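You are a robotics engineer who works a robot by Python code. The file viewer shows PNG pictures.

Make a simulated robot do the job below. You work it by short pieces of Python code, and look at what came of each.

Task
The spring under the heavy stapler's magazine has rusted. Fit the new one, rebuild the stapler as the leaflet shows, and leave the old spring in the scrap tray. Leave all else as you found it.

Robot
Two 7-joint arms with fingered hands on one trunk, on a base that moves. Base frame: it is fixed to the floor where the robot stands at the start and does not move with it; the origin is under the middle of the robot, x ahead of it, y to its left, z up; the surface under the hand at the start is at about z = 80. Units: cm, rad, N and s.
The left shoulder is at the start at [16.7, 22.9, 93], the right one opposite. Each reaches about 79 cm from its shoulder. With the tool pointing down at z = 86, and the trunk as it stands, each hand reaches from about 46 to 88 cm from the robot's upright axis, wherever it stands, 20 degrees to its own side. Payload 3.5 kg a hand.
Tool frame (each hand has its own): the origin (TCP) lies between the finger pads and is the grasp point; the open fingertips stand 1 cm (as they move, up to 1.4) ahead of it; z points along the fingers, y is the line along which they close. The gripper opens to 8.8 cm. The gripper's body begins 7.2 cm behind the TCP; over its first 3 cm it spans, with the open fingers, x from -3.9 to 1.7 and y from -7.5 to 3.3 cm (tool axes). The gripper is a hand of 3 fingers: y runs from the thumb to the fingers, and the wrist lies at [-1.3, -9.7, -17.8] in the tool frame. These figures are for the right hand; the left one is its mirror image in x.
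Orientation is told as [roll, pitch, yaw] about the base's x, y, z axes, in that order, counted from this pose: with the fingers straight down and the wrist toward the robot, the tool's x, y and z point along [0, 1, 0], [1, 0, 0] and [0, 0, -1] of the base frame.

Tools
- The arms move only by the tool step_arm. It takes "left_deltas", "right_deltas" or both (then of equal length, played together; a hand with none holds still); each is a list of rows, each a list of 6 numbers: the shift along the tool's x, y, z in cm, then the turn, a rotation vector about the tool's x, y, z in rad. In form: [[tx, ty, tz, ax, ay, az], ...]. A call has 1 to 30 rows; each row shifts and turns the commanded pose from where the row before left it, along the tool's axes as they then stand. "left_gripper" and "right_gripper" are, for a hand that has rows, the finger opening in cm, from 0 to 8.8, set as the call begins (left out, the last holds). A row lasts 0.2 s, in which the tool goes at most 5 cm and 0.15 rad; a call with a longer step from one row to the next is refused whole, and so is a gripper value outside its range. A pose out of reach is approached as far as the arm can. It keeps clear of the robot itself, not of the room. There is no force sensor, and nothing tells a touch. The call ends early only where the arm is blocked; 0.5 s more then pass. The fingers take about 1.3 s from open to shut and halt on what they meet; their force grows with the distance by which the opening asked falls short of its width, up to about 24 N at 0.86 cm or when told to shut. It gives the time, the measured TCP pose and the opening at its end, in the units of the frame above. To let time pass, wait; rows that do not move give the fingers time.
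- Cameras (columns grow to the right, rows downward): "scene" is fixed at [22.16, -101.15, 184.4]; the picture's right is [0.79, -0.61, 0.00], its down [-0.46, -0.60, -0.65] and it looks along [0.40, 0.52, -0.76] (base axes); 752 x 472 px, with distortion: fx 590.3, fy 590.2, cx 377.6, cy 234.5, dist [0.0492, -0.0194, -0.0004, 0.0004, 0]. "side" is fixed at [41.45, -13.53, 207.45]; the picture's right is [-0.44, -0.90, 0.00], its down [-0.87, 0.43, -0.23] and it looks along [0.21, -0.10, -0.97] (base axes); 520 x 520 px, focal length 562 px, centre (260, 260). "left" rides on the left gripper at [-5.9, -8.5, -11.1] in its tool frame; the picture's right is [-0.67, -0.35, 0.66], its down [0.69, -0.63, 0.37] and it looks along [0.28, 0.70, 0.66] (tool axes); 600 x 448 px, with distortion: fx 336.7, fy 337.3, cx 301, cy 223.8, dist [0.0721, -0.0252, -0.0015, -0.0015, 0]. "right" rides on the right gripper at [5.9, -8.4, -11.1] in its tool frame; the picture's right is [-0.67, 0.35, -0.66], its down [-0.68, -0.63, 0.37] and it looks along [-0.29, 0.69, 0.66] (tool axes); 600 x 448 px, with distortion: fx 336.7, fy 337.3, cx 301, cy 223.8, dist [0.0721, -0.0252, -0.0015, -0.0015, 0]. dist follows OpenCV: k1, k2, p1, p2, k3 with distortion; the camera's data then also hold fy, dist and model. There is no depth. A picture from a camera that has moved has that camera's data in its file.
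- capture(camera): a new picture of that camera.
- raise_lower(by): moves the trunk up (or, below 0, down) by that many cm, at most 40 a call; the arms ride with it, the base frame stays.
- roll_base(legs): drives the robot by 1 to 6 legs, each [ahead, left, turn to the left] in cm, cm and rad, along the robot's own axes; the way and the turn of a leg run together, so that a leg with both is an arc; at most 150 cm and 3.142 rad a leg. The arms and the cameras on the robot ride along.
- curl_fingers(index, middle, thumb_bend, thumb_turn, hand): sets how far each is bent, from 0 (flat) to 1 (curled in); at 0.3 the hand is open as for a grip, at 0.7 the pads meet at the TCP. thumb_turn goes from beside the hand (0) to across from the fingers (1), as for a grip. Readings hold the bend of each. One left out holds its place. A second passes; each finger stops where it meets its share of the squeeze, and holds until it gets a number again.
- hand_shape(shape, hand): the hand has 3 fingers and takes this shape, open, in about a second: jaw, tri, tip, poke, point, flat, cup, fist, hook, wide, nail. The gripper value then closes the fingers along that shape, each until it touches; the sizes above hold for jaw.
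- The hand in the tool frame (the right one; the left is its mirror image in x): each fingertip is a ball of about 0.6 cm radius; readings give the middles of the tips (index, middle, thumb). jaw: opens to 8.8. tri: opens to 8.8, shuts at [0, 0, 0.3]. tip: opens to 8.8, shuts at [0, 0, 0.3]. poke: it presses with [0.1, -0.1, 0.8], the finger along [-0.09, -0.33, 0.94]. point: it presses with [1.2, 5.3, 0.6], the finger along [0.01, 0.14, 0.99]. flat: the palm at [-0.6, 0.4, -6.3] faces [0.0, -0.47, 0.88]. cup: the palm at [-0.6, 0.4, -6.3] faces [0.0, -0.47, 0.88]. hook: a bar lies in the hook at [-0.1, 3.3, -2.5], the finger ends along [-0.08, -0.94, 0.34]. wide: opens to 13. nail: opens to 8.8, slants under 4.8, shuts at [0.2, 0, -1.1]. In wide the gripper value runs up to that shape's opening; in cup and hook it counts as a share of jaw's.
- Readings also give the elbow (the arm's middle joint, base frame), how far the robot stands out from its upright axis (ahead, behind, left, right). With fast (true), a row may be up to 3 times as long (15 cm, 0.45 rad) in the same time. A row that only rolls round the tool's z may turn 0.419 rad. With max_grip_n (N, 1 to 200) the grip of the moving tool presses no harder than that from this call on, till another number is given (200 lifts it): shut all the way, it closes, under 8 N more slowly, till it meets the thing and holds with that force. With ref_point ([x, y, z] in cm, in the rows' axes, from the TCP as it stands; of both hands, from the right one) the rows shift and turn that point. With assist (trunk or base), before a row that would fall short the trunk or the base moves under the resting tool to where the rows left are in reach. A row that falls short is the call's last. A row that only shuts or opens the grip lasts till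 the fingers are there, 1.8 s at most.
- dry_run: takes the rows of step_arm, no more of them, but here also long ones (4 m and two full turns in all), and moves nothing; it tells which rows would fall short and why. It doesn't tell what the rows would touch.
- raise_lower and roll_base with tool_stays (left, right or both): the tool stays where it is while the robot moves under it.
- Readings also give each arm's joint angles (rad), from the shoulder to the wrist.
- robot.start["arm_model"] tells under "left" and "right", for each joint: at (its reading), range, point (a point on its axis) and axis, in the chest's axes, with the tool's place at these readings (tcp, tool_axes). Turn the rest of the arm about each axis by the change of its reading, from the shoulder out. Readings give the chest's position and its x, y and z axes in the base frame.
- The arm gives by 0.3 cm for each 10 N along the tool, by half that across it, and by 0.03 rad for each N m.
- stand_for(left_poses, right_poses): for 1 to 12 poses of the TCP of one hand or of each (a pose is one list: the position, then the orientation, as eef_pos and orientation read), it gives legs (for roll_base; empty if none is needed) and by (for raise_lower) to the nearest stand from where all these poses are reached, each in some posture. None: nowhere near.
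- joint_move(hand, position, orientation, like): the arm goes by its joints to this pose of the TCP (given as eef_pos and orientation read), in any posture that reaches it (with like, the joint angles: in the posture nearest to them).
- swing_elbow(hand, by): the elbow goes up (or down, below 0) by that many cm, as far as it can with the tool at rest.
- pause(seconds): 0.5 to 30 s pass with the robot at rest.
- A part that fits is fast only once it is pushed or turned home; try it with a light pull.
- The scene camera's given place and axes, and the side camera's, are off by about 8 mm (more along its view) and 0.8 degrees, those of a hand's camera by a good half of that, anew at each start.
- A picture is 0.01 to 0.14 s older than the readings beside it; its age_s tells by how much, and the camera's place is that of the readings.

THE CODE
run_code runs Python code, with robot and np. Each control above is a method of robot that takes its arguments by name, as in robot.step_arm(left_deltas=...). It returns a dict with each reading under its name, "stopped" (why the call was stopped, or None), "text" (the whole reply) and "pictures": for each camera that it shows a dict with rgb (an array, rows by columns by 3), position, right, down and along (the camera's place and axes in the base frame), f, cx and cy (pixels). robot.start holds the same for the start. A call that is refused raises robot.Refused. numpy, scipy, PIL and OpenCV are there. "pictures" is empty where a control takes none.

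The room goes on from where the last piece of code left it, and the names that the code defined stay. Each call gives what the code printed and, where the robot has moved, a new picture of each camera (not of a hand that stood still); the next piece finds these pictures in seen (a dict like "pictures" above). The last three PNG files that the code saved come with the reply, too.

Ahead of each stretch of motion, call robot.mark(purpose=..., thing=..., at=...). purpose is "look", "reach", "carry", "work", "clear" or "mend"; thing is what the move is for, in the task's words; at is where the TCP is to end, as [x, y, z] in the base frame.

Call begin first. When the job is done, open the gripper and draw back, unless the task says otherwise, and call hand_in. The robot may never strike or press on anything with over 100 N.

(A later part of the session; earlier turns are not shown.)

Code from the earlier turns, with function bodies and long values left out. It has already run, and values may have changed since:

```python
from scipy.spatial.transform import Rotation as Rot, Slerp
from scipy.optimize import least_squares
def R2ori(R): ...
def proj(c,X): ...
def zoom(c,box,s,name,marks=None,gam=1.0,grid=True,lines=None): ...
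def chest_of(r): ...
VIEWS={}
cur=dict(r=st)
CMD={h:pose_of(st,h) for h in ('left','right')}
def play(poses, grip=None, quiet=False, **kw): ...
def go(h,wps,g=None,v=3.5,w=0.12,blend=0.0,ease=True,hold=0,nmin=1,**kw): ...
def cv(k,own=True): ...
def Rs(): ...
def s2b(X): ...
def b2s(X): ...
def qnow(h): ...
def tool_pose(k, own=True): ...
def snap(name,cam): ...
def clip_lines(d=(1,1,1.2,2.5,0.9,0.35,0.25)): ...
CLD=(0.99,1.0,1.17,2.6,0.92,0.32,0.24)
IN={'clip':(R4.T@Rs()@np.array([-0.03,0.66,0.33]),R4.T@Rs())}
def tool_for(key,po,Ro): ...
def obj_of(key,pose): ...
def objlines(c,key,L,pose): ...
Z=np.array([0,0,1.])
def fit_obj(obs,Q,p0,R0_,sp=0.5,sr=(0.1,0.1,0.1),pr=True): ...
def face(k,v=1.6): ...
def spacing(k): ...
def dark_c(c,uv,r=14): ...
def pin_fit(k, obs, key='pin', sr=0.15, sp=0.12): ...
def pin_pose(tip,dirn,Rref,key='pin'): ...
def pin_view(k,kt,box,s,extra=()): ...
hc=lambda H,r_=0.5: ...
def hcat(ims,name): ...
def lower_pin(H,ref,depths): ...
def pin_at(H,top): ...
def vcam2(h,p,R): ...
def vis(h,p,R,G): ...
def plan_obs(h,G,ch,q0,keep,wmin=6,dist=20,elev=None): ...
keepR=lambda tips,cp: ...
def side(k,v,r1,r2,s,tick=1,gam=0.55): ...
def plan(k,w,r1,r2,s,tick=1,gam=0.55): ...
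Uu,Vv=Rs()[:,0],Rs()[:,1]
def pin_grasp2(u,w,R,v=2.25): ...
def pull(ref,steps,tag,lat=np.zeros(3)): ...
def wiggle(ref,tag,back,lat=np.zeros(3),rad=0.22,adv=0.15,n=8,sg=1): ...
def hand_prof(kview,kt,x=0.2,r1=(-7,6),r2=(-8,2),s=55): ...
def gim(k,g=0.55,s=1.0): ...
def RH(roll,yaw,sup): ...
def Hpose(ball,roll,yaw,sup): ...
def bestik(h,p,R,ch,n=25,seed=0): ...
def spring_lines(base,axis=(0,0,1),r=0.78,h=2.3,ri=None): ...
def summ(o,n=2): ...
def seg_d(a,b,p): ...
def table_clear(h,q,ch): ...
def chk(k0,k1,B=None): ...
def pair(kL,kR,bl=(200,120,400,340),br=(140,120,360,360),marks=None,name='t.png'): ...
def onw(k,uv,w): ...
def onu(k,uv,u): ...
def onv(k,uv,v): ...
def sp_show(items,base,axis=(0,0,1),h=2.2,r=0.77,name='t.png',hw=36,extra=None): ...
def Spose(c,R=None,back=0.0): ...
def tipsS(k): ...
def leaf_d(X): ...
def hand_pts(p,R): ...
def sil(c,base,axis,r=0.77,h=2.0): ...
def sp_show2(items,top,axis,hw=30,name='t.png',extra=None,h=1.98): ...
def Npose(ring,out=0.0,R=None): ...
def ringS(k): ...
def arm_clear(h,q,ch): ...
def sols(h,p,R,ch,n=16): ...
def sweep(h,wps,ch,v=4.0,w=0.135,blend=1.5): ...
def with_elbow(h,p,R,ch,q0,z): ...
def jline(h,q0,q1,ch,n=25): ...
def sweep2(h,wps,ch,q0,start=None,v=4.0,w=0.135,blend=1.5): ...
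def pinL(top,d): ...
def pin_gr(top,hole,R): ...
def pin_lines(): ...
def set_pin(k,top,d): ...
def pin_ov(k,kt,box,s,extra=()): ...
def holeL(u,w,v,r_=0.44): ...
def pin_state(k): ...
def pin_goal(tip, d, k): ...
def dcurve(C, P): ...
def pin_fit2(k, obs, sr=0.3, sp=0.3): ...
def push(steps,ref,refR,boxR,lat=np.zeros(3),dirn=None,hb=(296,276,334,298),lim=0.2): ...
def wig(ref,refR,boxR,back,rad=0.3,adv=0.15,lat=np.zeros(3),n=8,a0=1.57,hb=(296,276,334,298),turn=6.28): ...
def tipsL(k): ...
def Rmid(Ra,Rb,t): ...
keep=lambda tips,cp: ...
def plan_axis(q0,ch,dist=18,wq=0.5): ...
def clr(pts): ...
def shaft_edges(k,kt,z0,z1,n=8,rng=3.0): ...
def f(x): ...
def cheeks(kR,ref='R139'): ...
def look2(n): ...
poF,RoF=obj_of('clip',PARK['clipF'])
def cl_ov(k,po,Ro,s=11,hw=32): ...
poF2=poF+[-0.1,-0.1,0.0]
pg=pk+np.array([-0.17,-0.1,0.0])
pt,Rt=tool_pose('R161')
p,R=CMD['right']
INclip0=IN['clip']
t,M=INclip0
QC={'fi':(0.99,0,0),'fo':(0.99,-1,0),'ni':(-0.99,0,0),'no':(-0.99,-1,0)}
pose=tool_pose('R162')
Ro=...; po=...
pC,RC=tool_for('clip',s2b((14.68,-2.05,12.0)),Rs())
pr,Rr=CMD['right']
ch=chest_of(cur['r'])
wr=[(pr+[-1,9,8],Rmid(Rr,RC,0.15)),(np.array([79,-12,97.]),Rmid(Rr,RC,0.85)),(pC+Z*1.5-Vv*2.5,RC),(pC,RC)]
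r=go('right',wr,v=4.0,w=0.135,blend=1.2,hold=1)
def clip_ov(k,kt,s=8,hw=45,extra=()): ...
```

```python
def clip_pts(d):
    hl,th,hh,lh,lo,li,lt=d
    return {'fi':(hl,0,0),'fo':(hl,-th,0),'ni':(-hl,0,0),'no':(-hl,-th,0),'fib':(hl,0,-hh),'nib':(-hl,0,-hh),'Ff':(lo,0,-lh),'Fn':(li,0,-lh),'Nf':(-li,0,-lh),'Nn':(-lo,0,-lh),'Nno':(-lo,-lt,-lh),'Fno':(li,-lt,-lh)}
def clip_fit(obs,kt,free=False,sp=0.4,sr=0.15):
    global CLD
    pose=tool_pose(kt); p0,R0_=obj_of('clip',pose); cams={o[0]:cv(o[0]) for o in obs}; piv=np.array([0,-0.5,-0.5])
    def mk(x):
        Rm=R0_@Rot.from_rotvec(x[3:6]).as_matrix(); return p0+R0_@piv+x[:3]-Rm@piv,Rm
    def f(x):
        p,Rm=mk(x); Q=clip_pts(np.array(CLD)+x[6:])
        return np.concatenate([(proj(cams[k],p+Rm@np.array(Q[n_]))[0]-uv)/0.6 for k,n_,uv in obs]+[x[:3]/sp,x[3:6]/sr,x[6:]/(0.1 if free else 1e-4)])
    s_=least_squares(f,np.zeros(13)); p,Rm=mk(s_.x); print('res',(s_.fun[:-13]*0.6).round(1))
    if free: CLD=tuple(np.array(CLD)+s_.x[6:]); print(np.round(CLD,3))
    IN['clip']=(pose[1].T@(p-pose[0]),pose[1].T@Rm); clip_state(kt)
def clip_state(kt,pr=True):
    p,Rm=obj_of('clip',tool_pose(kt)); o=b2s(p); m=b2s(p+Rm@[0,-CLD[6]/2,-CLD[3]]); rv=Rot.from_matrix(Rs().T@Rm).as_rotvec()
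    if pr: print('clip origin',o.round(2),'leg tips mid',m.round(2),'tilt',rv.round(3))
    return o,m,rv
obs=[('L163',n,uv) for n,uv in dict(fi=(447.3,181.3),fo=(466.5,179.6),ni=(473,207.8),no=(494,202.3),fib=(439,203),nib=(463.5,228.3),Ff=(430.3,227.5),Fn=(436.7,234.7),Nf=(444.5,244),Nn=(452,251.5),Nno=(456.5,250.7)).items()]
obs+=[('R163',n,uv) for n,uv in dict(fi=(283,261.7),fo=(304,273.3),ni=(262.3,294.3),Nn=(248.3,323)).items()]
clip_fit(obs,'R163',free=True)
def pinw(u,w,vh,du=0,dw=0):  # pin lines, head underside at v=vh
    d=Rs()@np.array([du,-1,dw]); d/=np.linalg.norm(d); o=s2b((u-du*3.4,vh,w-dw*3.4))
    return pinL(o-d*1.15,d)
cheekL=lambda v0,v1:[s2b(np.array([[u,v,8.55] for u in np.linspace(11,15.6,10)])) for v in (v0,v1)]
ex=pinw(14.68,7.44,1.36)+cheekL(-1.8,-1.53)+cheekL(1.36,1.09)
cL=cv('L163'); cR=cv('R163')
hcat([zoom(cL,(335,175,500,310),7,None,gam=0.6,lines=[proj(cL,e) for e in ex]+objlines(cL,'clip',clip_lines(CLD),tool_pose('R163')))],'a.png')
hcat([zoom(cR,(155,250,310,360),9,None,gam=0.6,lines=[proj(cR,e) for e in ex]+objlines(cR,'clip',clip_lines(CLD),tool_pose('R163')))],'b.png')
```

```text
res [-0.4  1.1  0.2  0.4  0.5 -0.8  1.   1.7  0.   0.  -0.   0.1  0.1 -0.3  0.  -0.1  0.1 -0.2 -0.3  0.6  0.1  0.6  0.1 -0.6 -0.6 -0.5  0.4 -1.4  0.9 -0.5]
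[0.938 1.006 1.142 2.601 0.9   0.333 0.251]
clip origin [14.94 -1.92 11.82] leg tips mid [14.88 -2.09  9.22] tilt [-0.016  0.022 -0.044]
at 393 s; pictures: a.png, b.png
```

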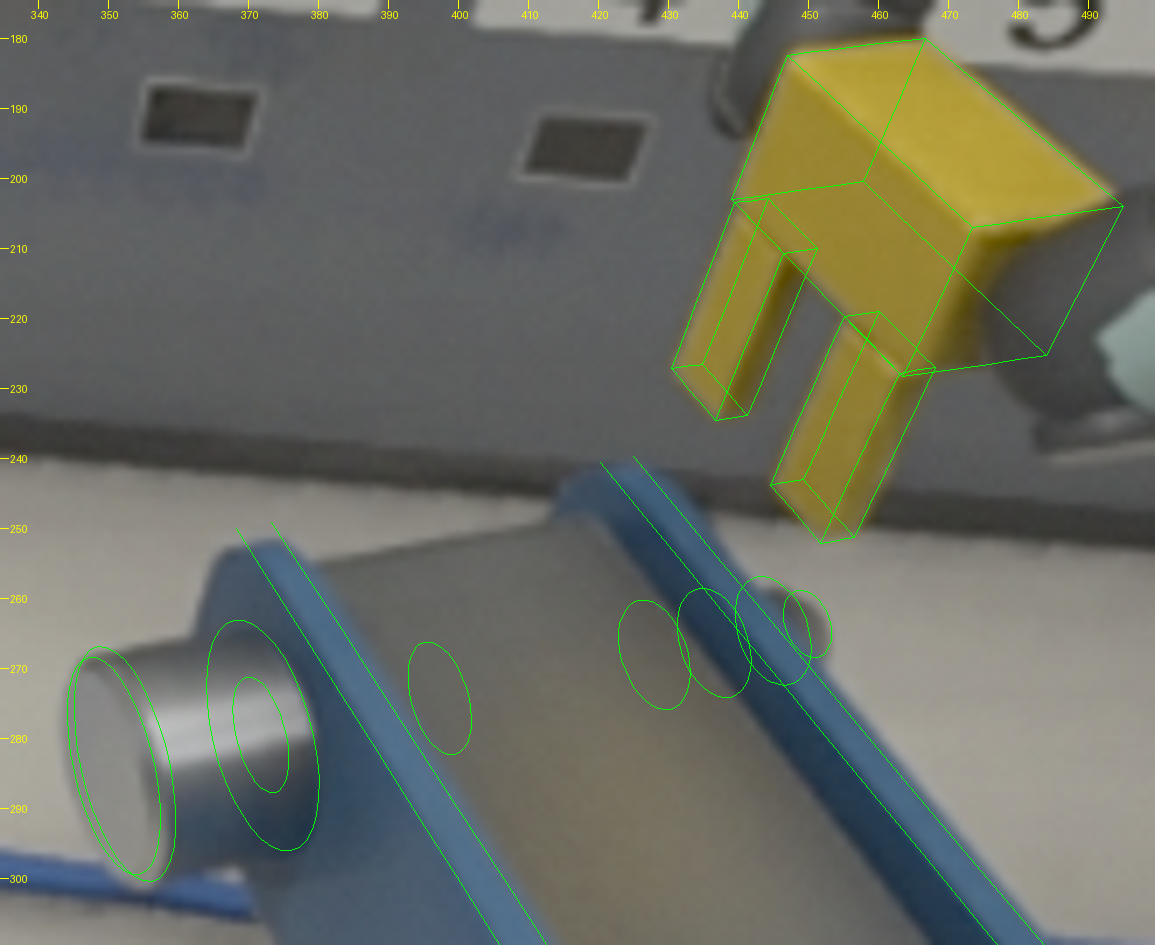

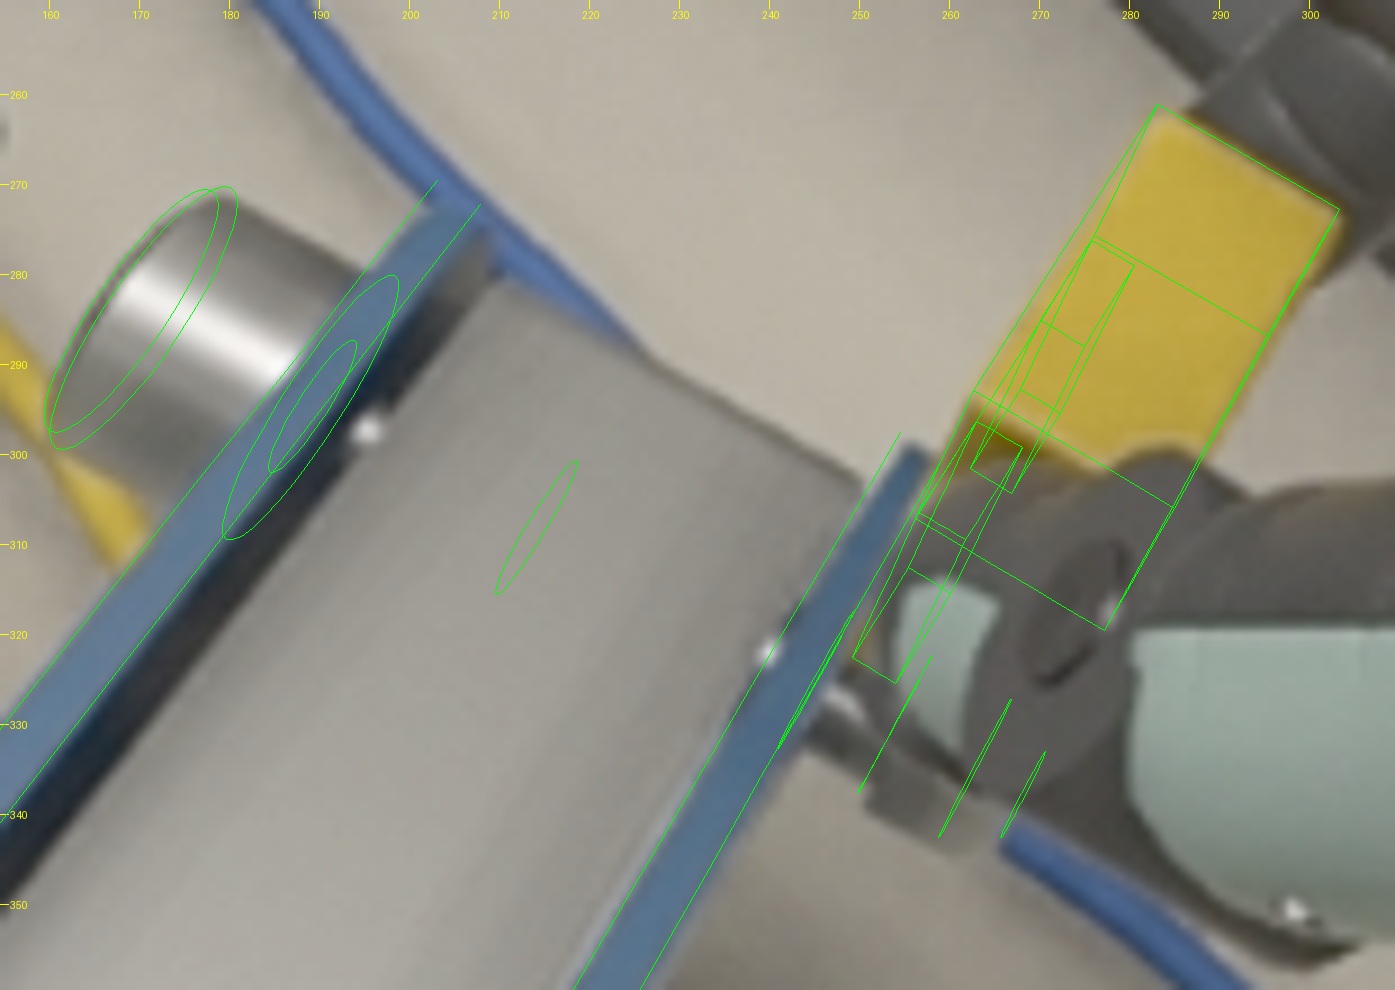

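```python
def clip_goal(mid,rvd,k):
    o,m,rv=clip_state(k,False); Q=Rs()@(Rot.from_rotvec(rvd)*Rot.from_rotvec(rv).inv()).as_matrix()@Rs().T
    p,R=VIEWS[k]['cmd']; a=s2b(m); pm=tool_pose(k)[0]
    return p+(a+Q@(pm-a)-pm)+(s2b(mid)-a),Q@R
g=clip_goal((14.62,-2.1,8.1),(0,0.005,-0.017),'R163')
robot.mark(purpose="work", thing="front clip", at=[float(x) for x in g[0]-Z*1.5])
r=go('right',[(g[0]+Z*0.8-Vv*0.03,g[1]),g],v=0.4,w=0.03,hold=1)
snap('R164','right'); snap('L164','left'); clip_state('R164')
ex=pinw(14.61,7.42,1.32,du=0.02)+cheekL(-1.85,-1.58)
def cshow(n,boxL=(395,180,505,290),boxR=(225,250,315,350)):
    kL,kR='L%d'%n,'R%d'%n; cL=cv(kL); cR=cv(kR)
    hcat([zoom(cL,boxL,8.5,None,gam=0.6,lines=[proj(cL,e) for e in ex[5:]]+objlines(cL,'clip',clip_lines(CLD),tool_pose(kR))),zoom(cR,boxR,9.5,None,gam=0.6,lines=[proj(cR,e) for e in ex[5:]]+objlines(cR,'clip',clip_lines(CLD),tool_pose(kR)))],'a.png')
    hcat([zoom(cL,boxL,8.5,None,gam=0.6),zoom(cR,boxR,9.5,None,gam=0.6)],'b.png')
cshow(164)
```

```text
right p [82.97  6.58 92.71] o [ 0.446 -0.038  0.276] gap 1.23 err [ 0.026  0.085 -0.016] [-0.002  0.003 -0.003] q [ 2.339  0.618 -1.319  1.145 -1.871  1.173 -2.471]
clip origin [14.64 -1.95 10.75] leg tips mid [14.63 -2.08  8.15] tilt [-0.     0.004 -0.017]
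at 396 s; pictures: scene, right, side, a.png, b.png
```

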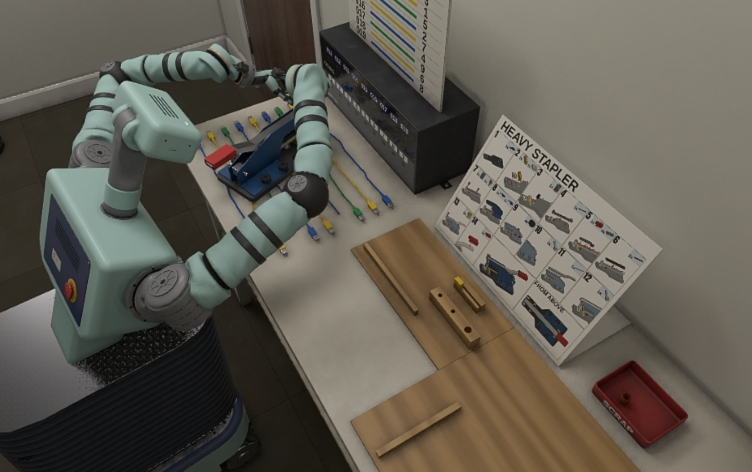

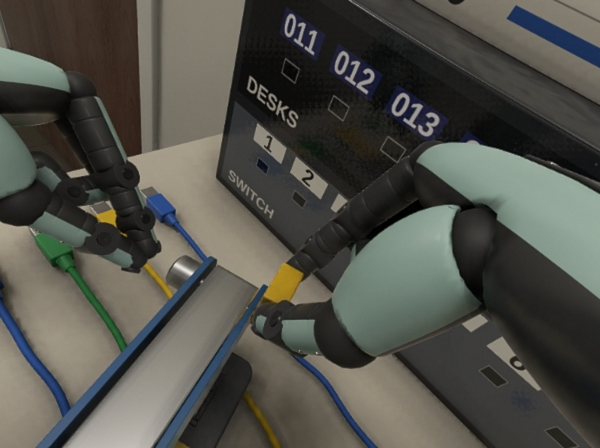

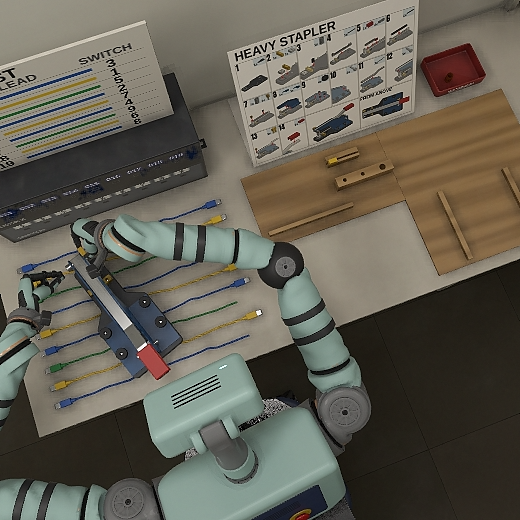

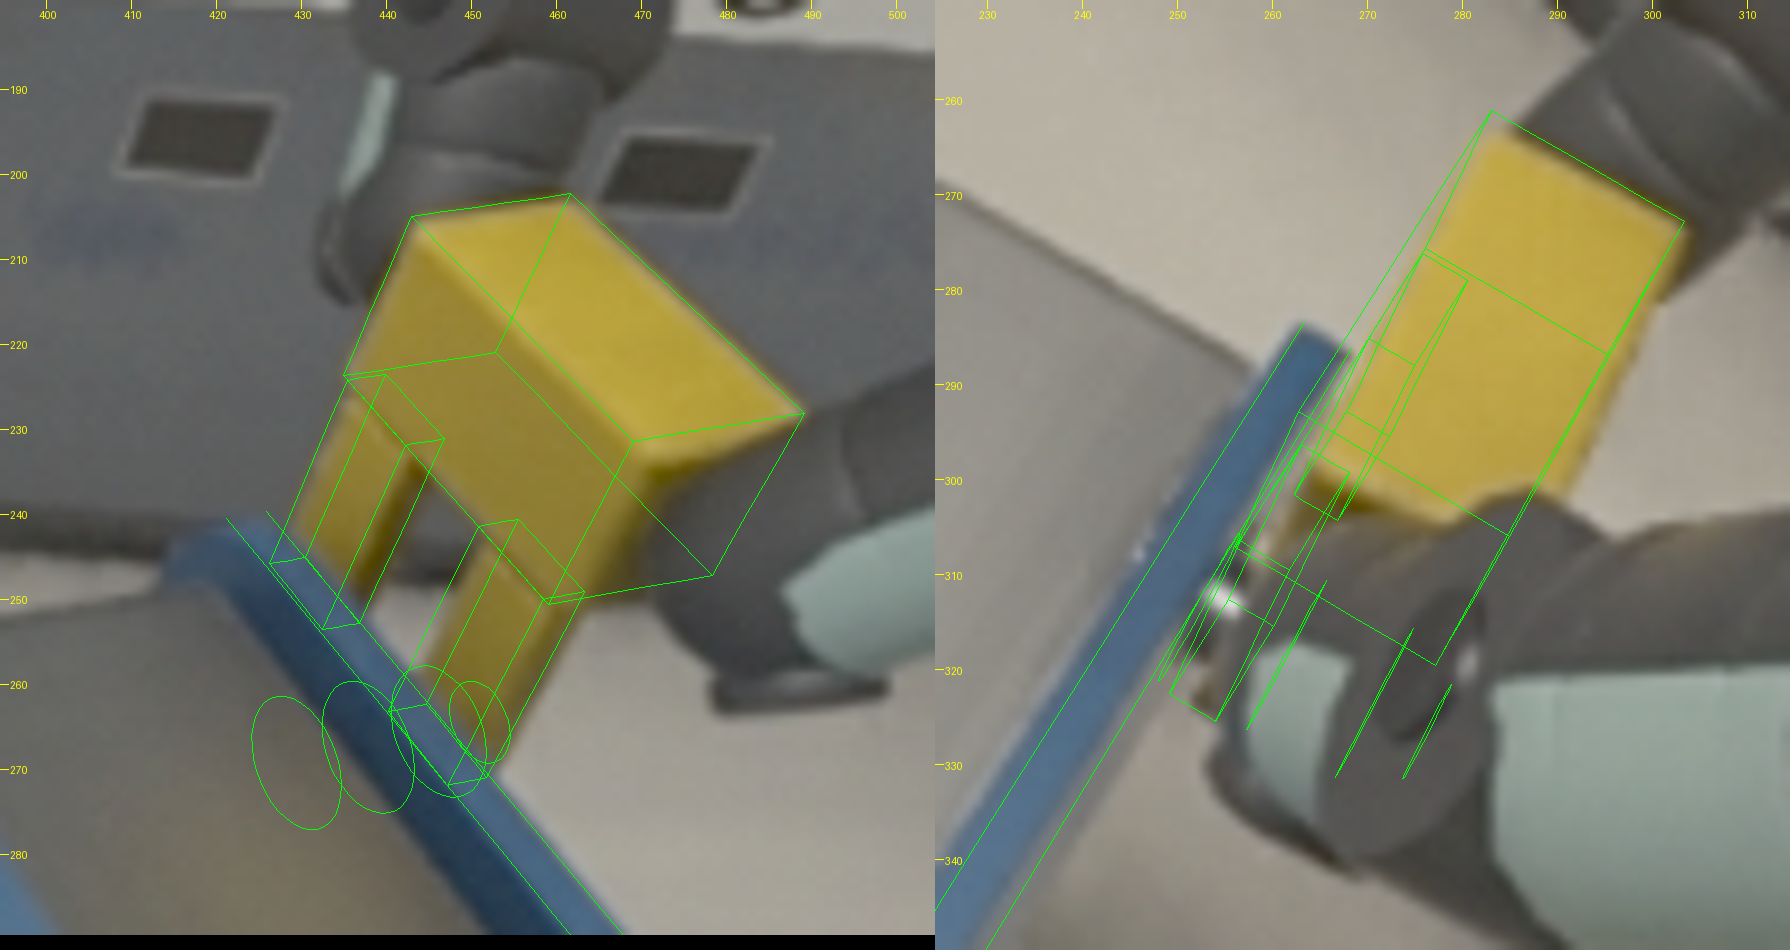

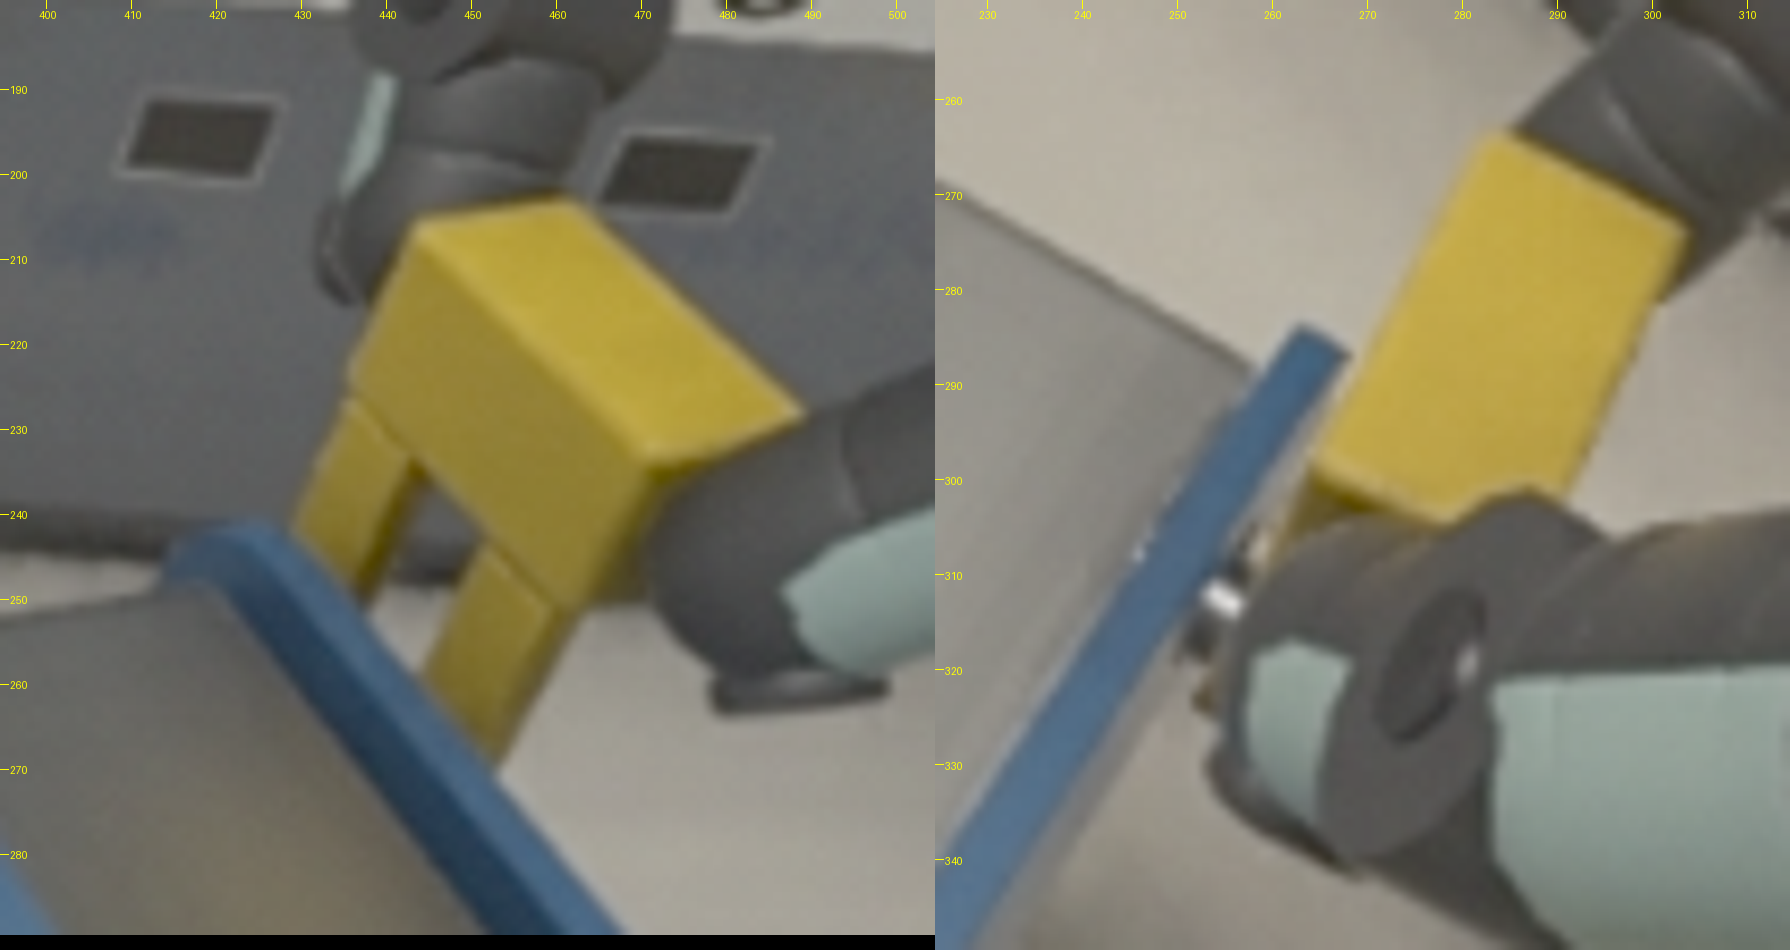

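```python
p,R=CMD['right']
r=play({'right':[(p+Vv*0.06,R),(p+Vv*0.12-Z*0.1,R),(p+Vv*0.12-Z*0.1,R),(p+Vv*0.12-Z*0.1,R)]},{'right':0},max_grip_n=18); print(r['right_fingertips'])
snap('R165','right'); snap('L165','left'); clip_state('R165'); cshow(165)
```

```text
right p [82.98  6.78 92.58] o [ 0.446 -0.038  0.276] gap 1.23 err [ 0.064  0.168 -0.046] [-0.002  0.003 -0.003] q [ 2.339  0.613 -1.319  1.141 -1.873  1.171 -2.471]
[[0.03, 0.89, 0.41], [-0.71, -0.24, -4.87], [0.26, -1.81, 0.21]]
clip origin [14.74 -1.82 10.66] leg tips mid [14.73 -1.95  8.06] tilt [-0.001  0.003 -0.017]
at 400 s; pictures: scene, side, a.png, b.png
```

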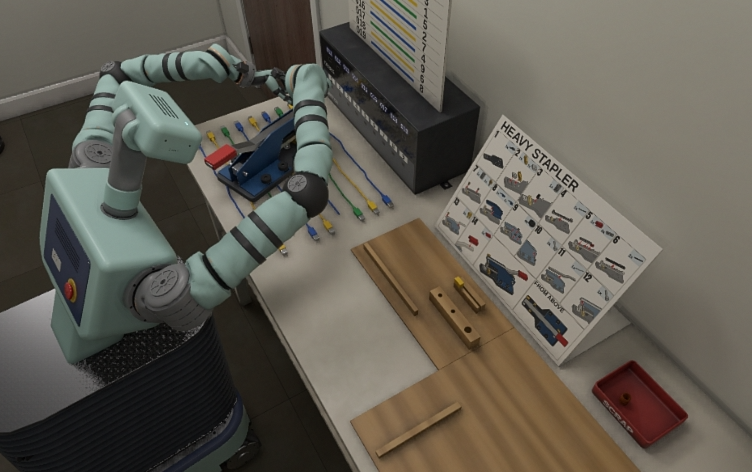

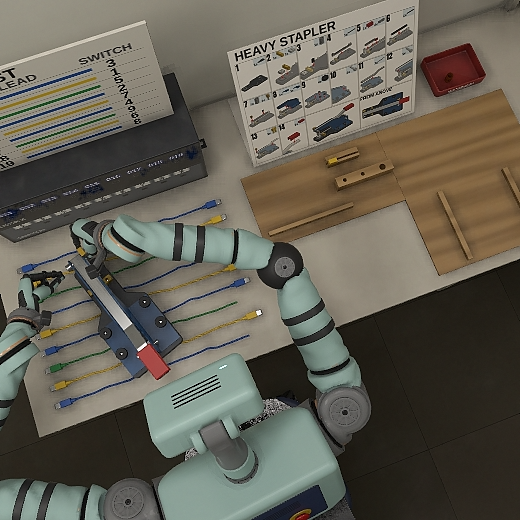

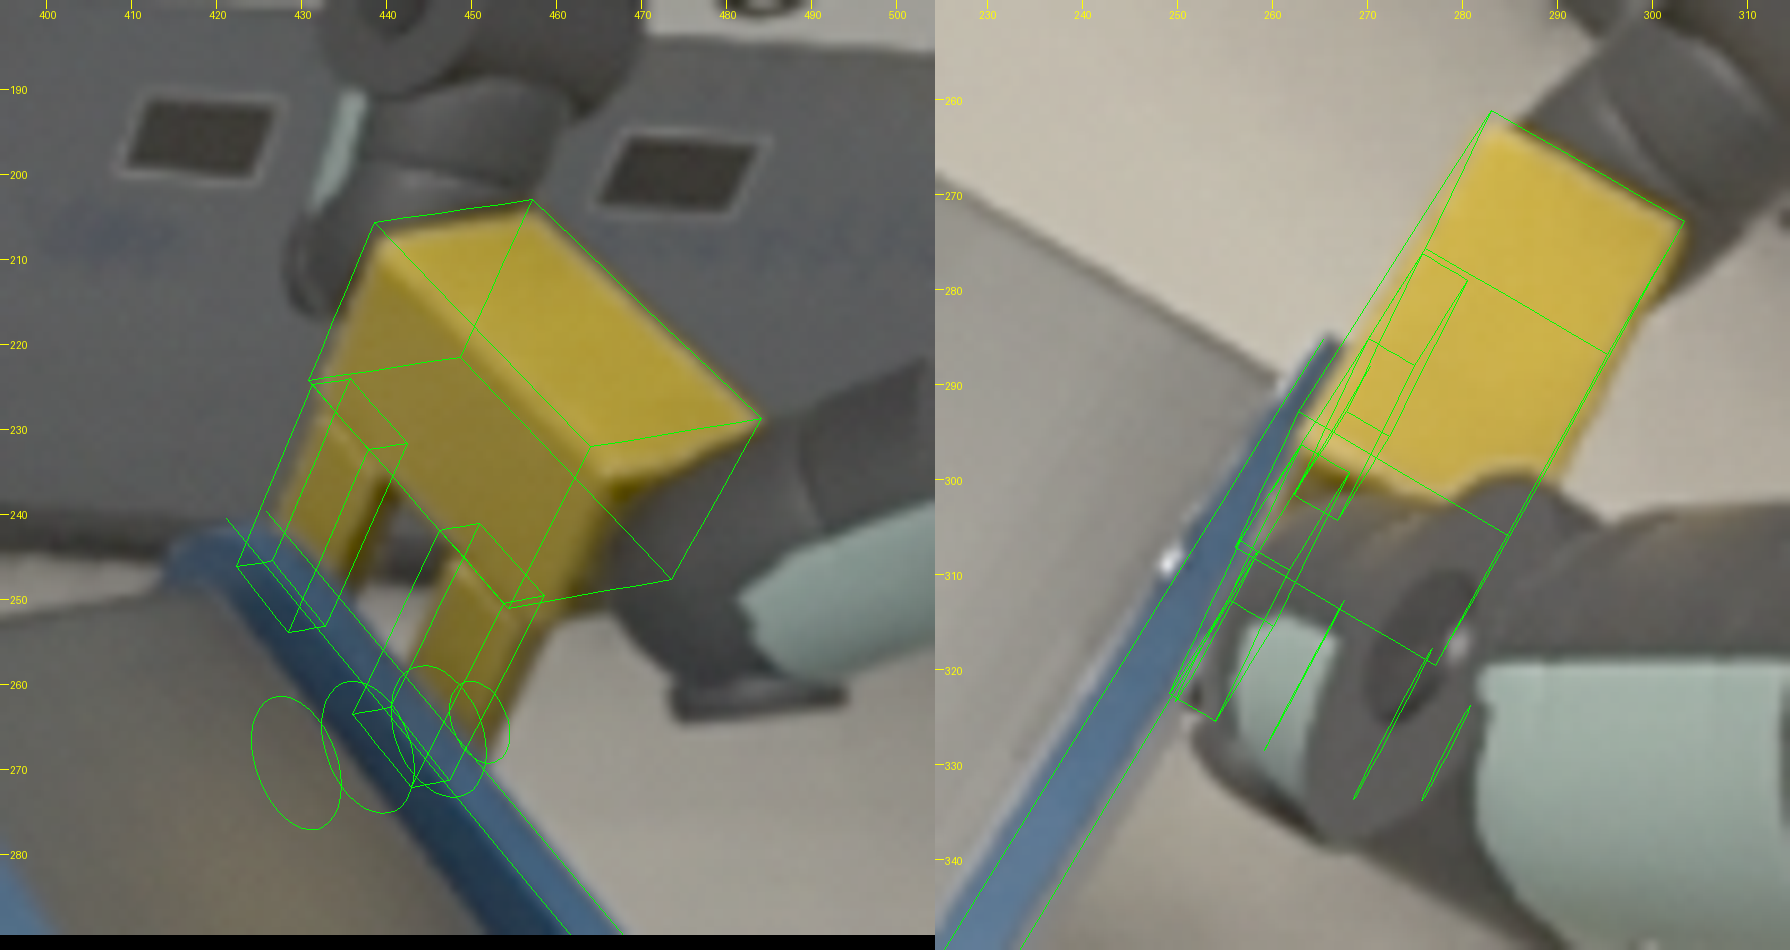

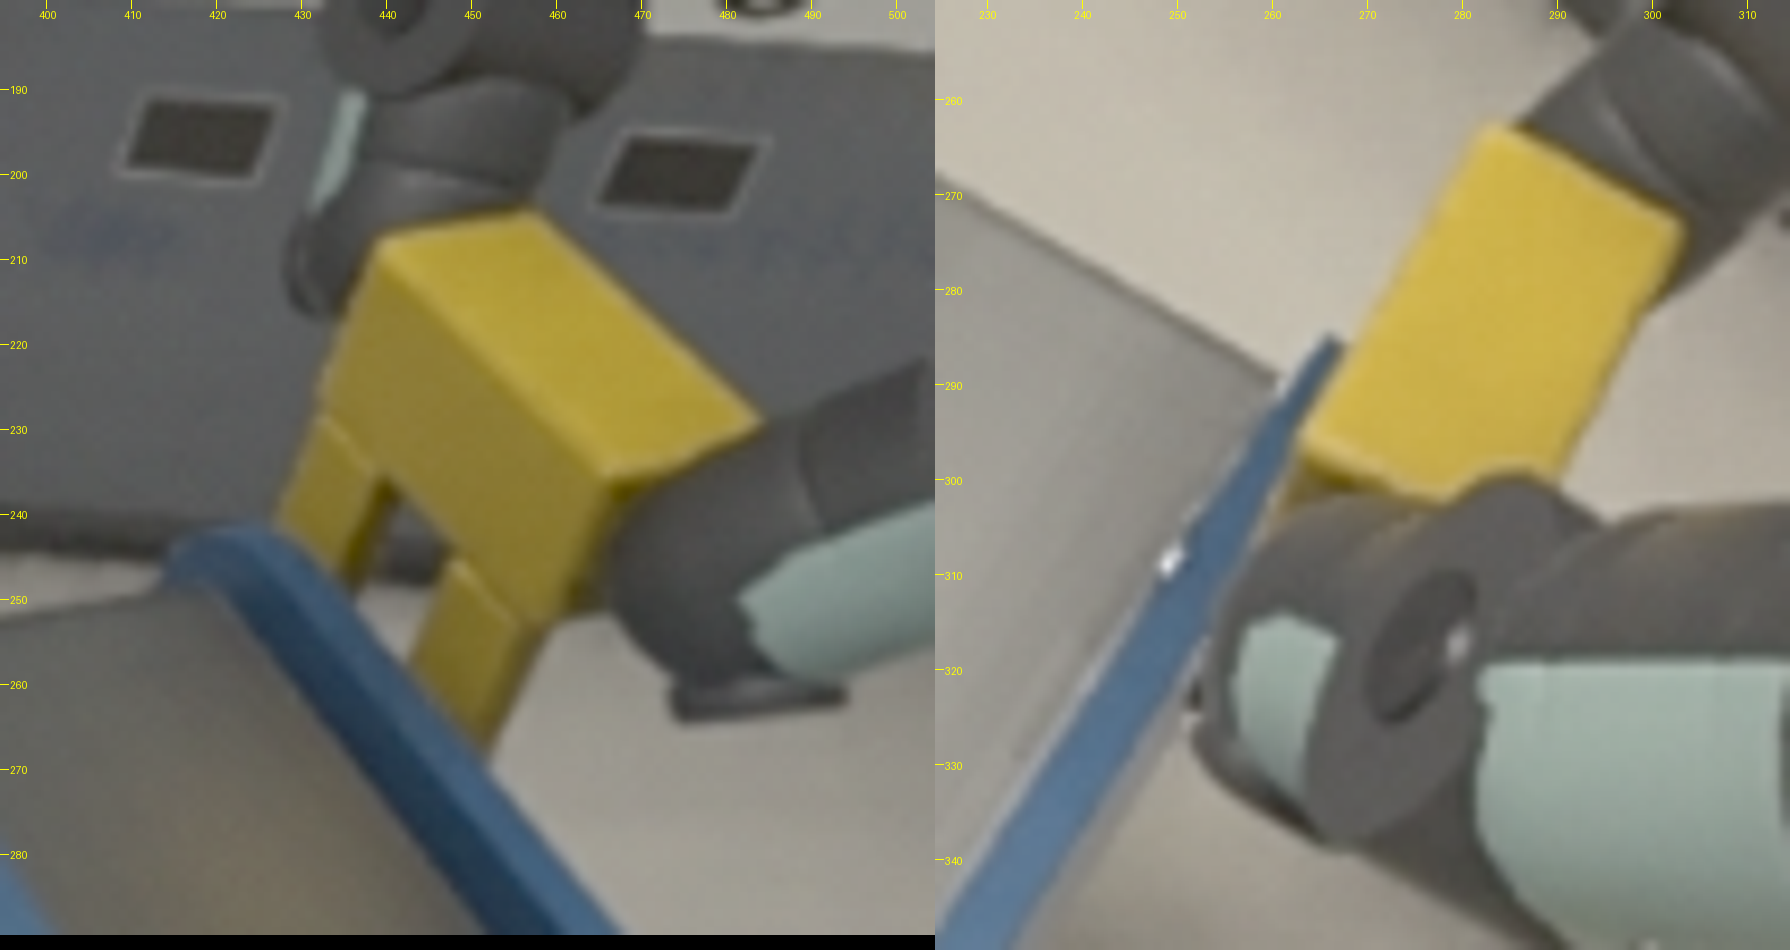

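```python
obs=[('L165',n,uv) for n,uv in dict(fi=(438.7,207.3),fo=(457.7,204),ni=(465,236),no=(485,229.8),fib=(431.5,226),nib=(456.3,254)).items()]
obs+=[('R165',n,uv) for n,uv in dict(fi=(282.5,262.5),fo=(303.7,273.3),ni=(262.8,296),Nn=(250.3,323.5)).items()]
clip_fit(obs,'R165'); cshow(165)
```

```text
res [ 0.4  0.  -0.2  0.   0.3 -1.3 -0.   0.9 -0.3 -0.7 -0.9 -1.1 -0.3  0.3 -0.9  0.5 -0.1  0.3  0.4  0.9]
clip origin [14.67 -1.85 10.58] leg tips mid [14.75 -2.02  7.99] tilt [-0.014 -0.029  0.014]
at 400 s; pictures: a.png, b.png
```

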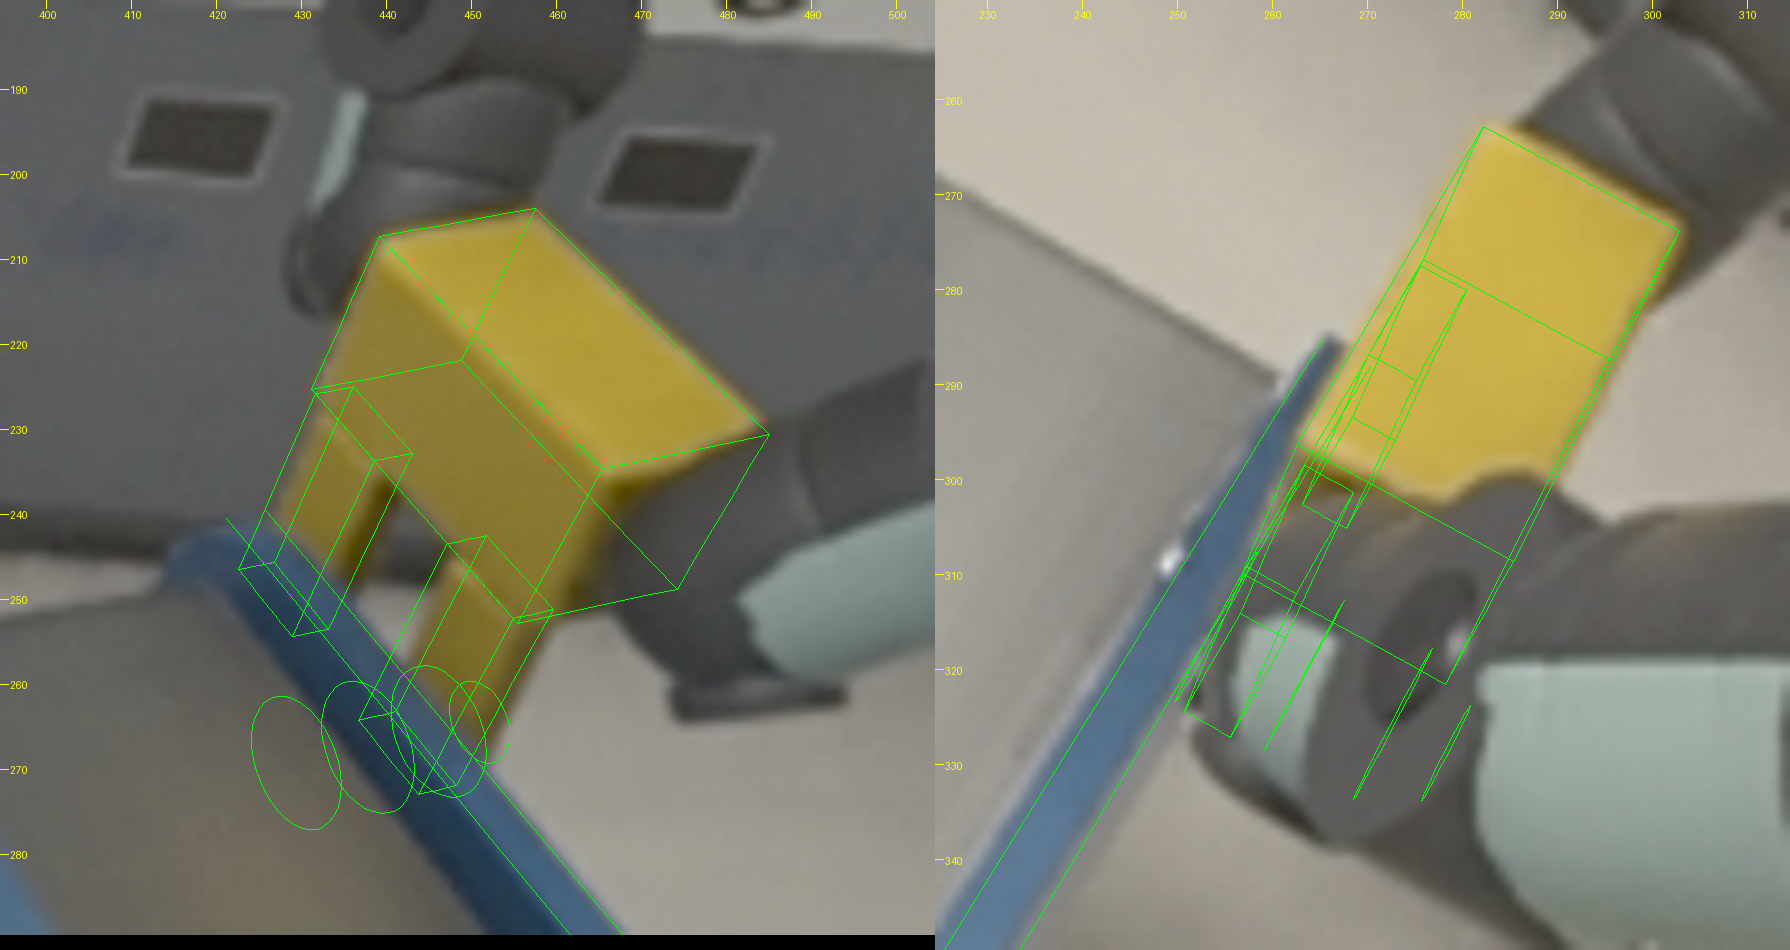

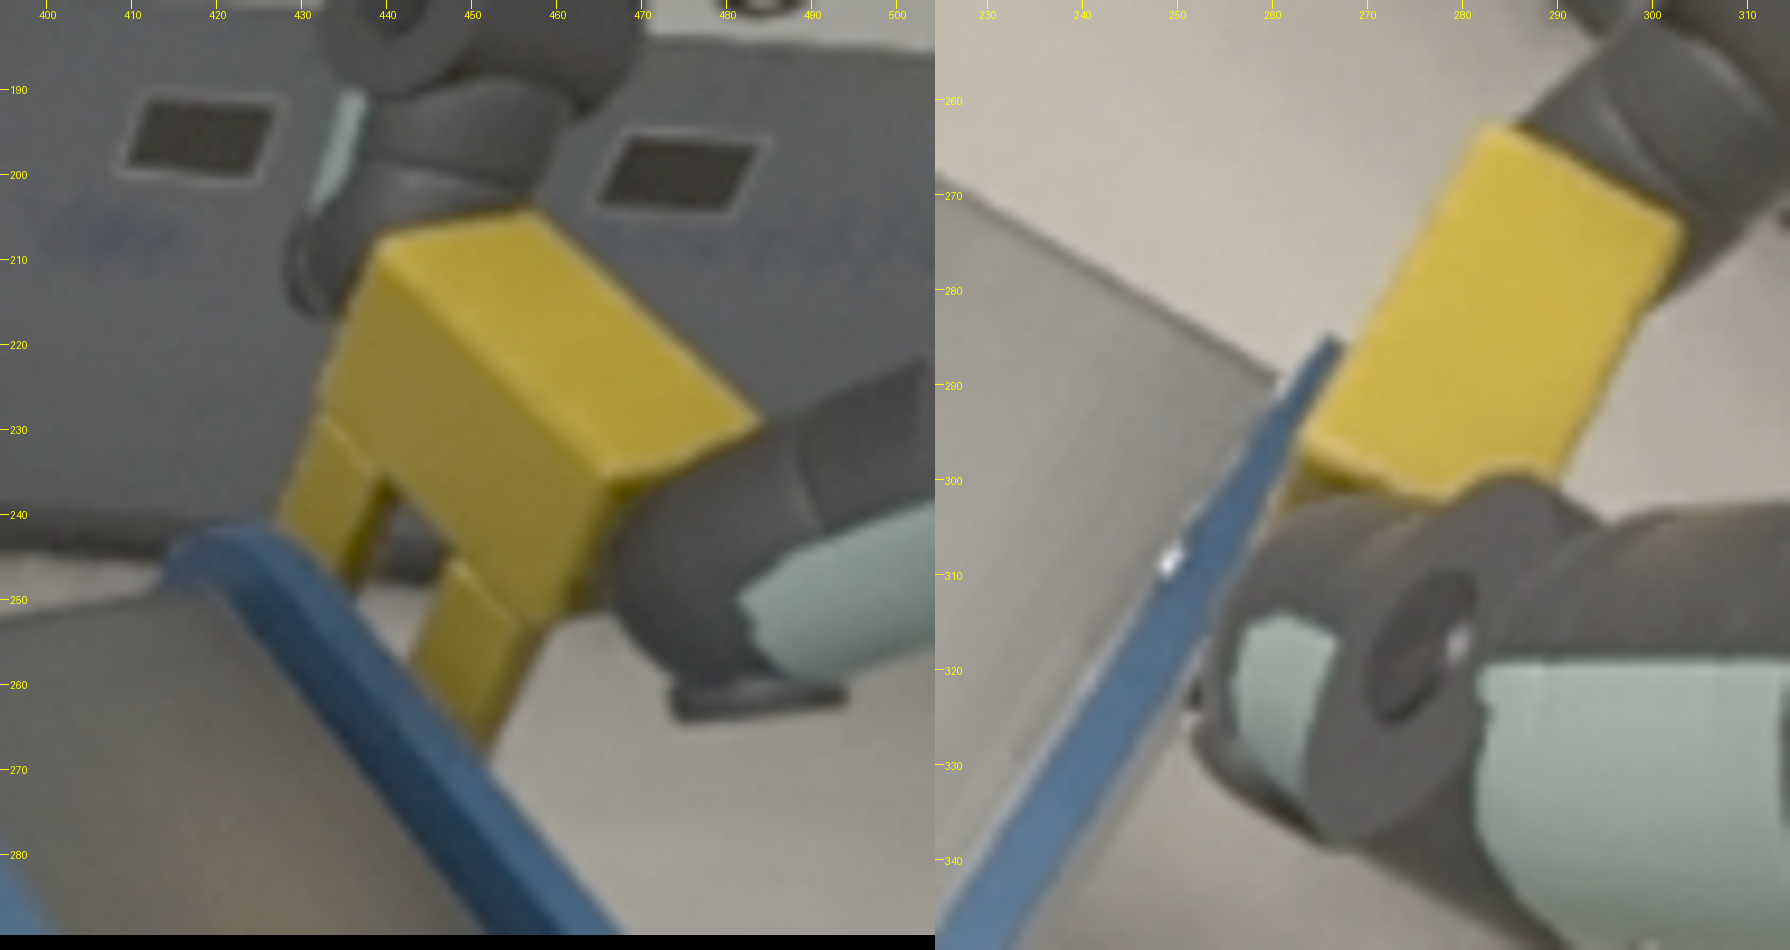

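```python
g=clip_goal((14.66,-2.04,7.25),(0.022,-0.008,0.0),'R165'); p,R=CMD['right']
r=go('right',[(g[0]+Z*0.55,g[1]),g],v=0.25,w=0.025,hold=1); print(r['right_fingertips'])
snap('R166','right'); snap('L166','left'); clip_state('R166'); print((tool_pose('R166')[0]-CMD['right'][0])@Rs()); cshow(166)
```

```text
right p [82.97  6.55 91.79] o [ 0.482 -0.018  0.269] gap 1.28 err [ 0.07   0.067 -0.065] [-0.003  0.003  0.005] q [ 2.311  0.623 -1.307  1.155 -1.862  1.155 -2.449]
[[0.03, 0.89, 0.41], [-0.71, -0.21, -5.05], [0.07, -1.91, 0.26]]
clip origin [14.64 -2.04  9.9 ] leg tips mid [14.67 -2.11  7.3 ] tilt [ 0.02  -0.009  0.008]
[ 0.142  0.009 -0.009]
at 404 s; pictures: scene, right, side, a.png, b.png
```

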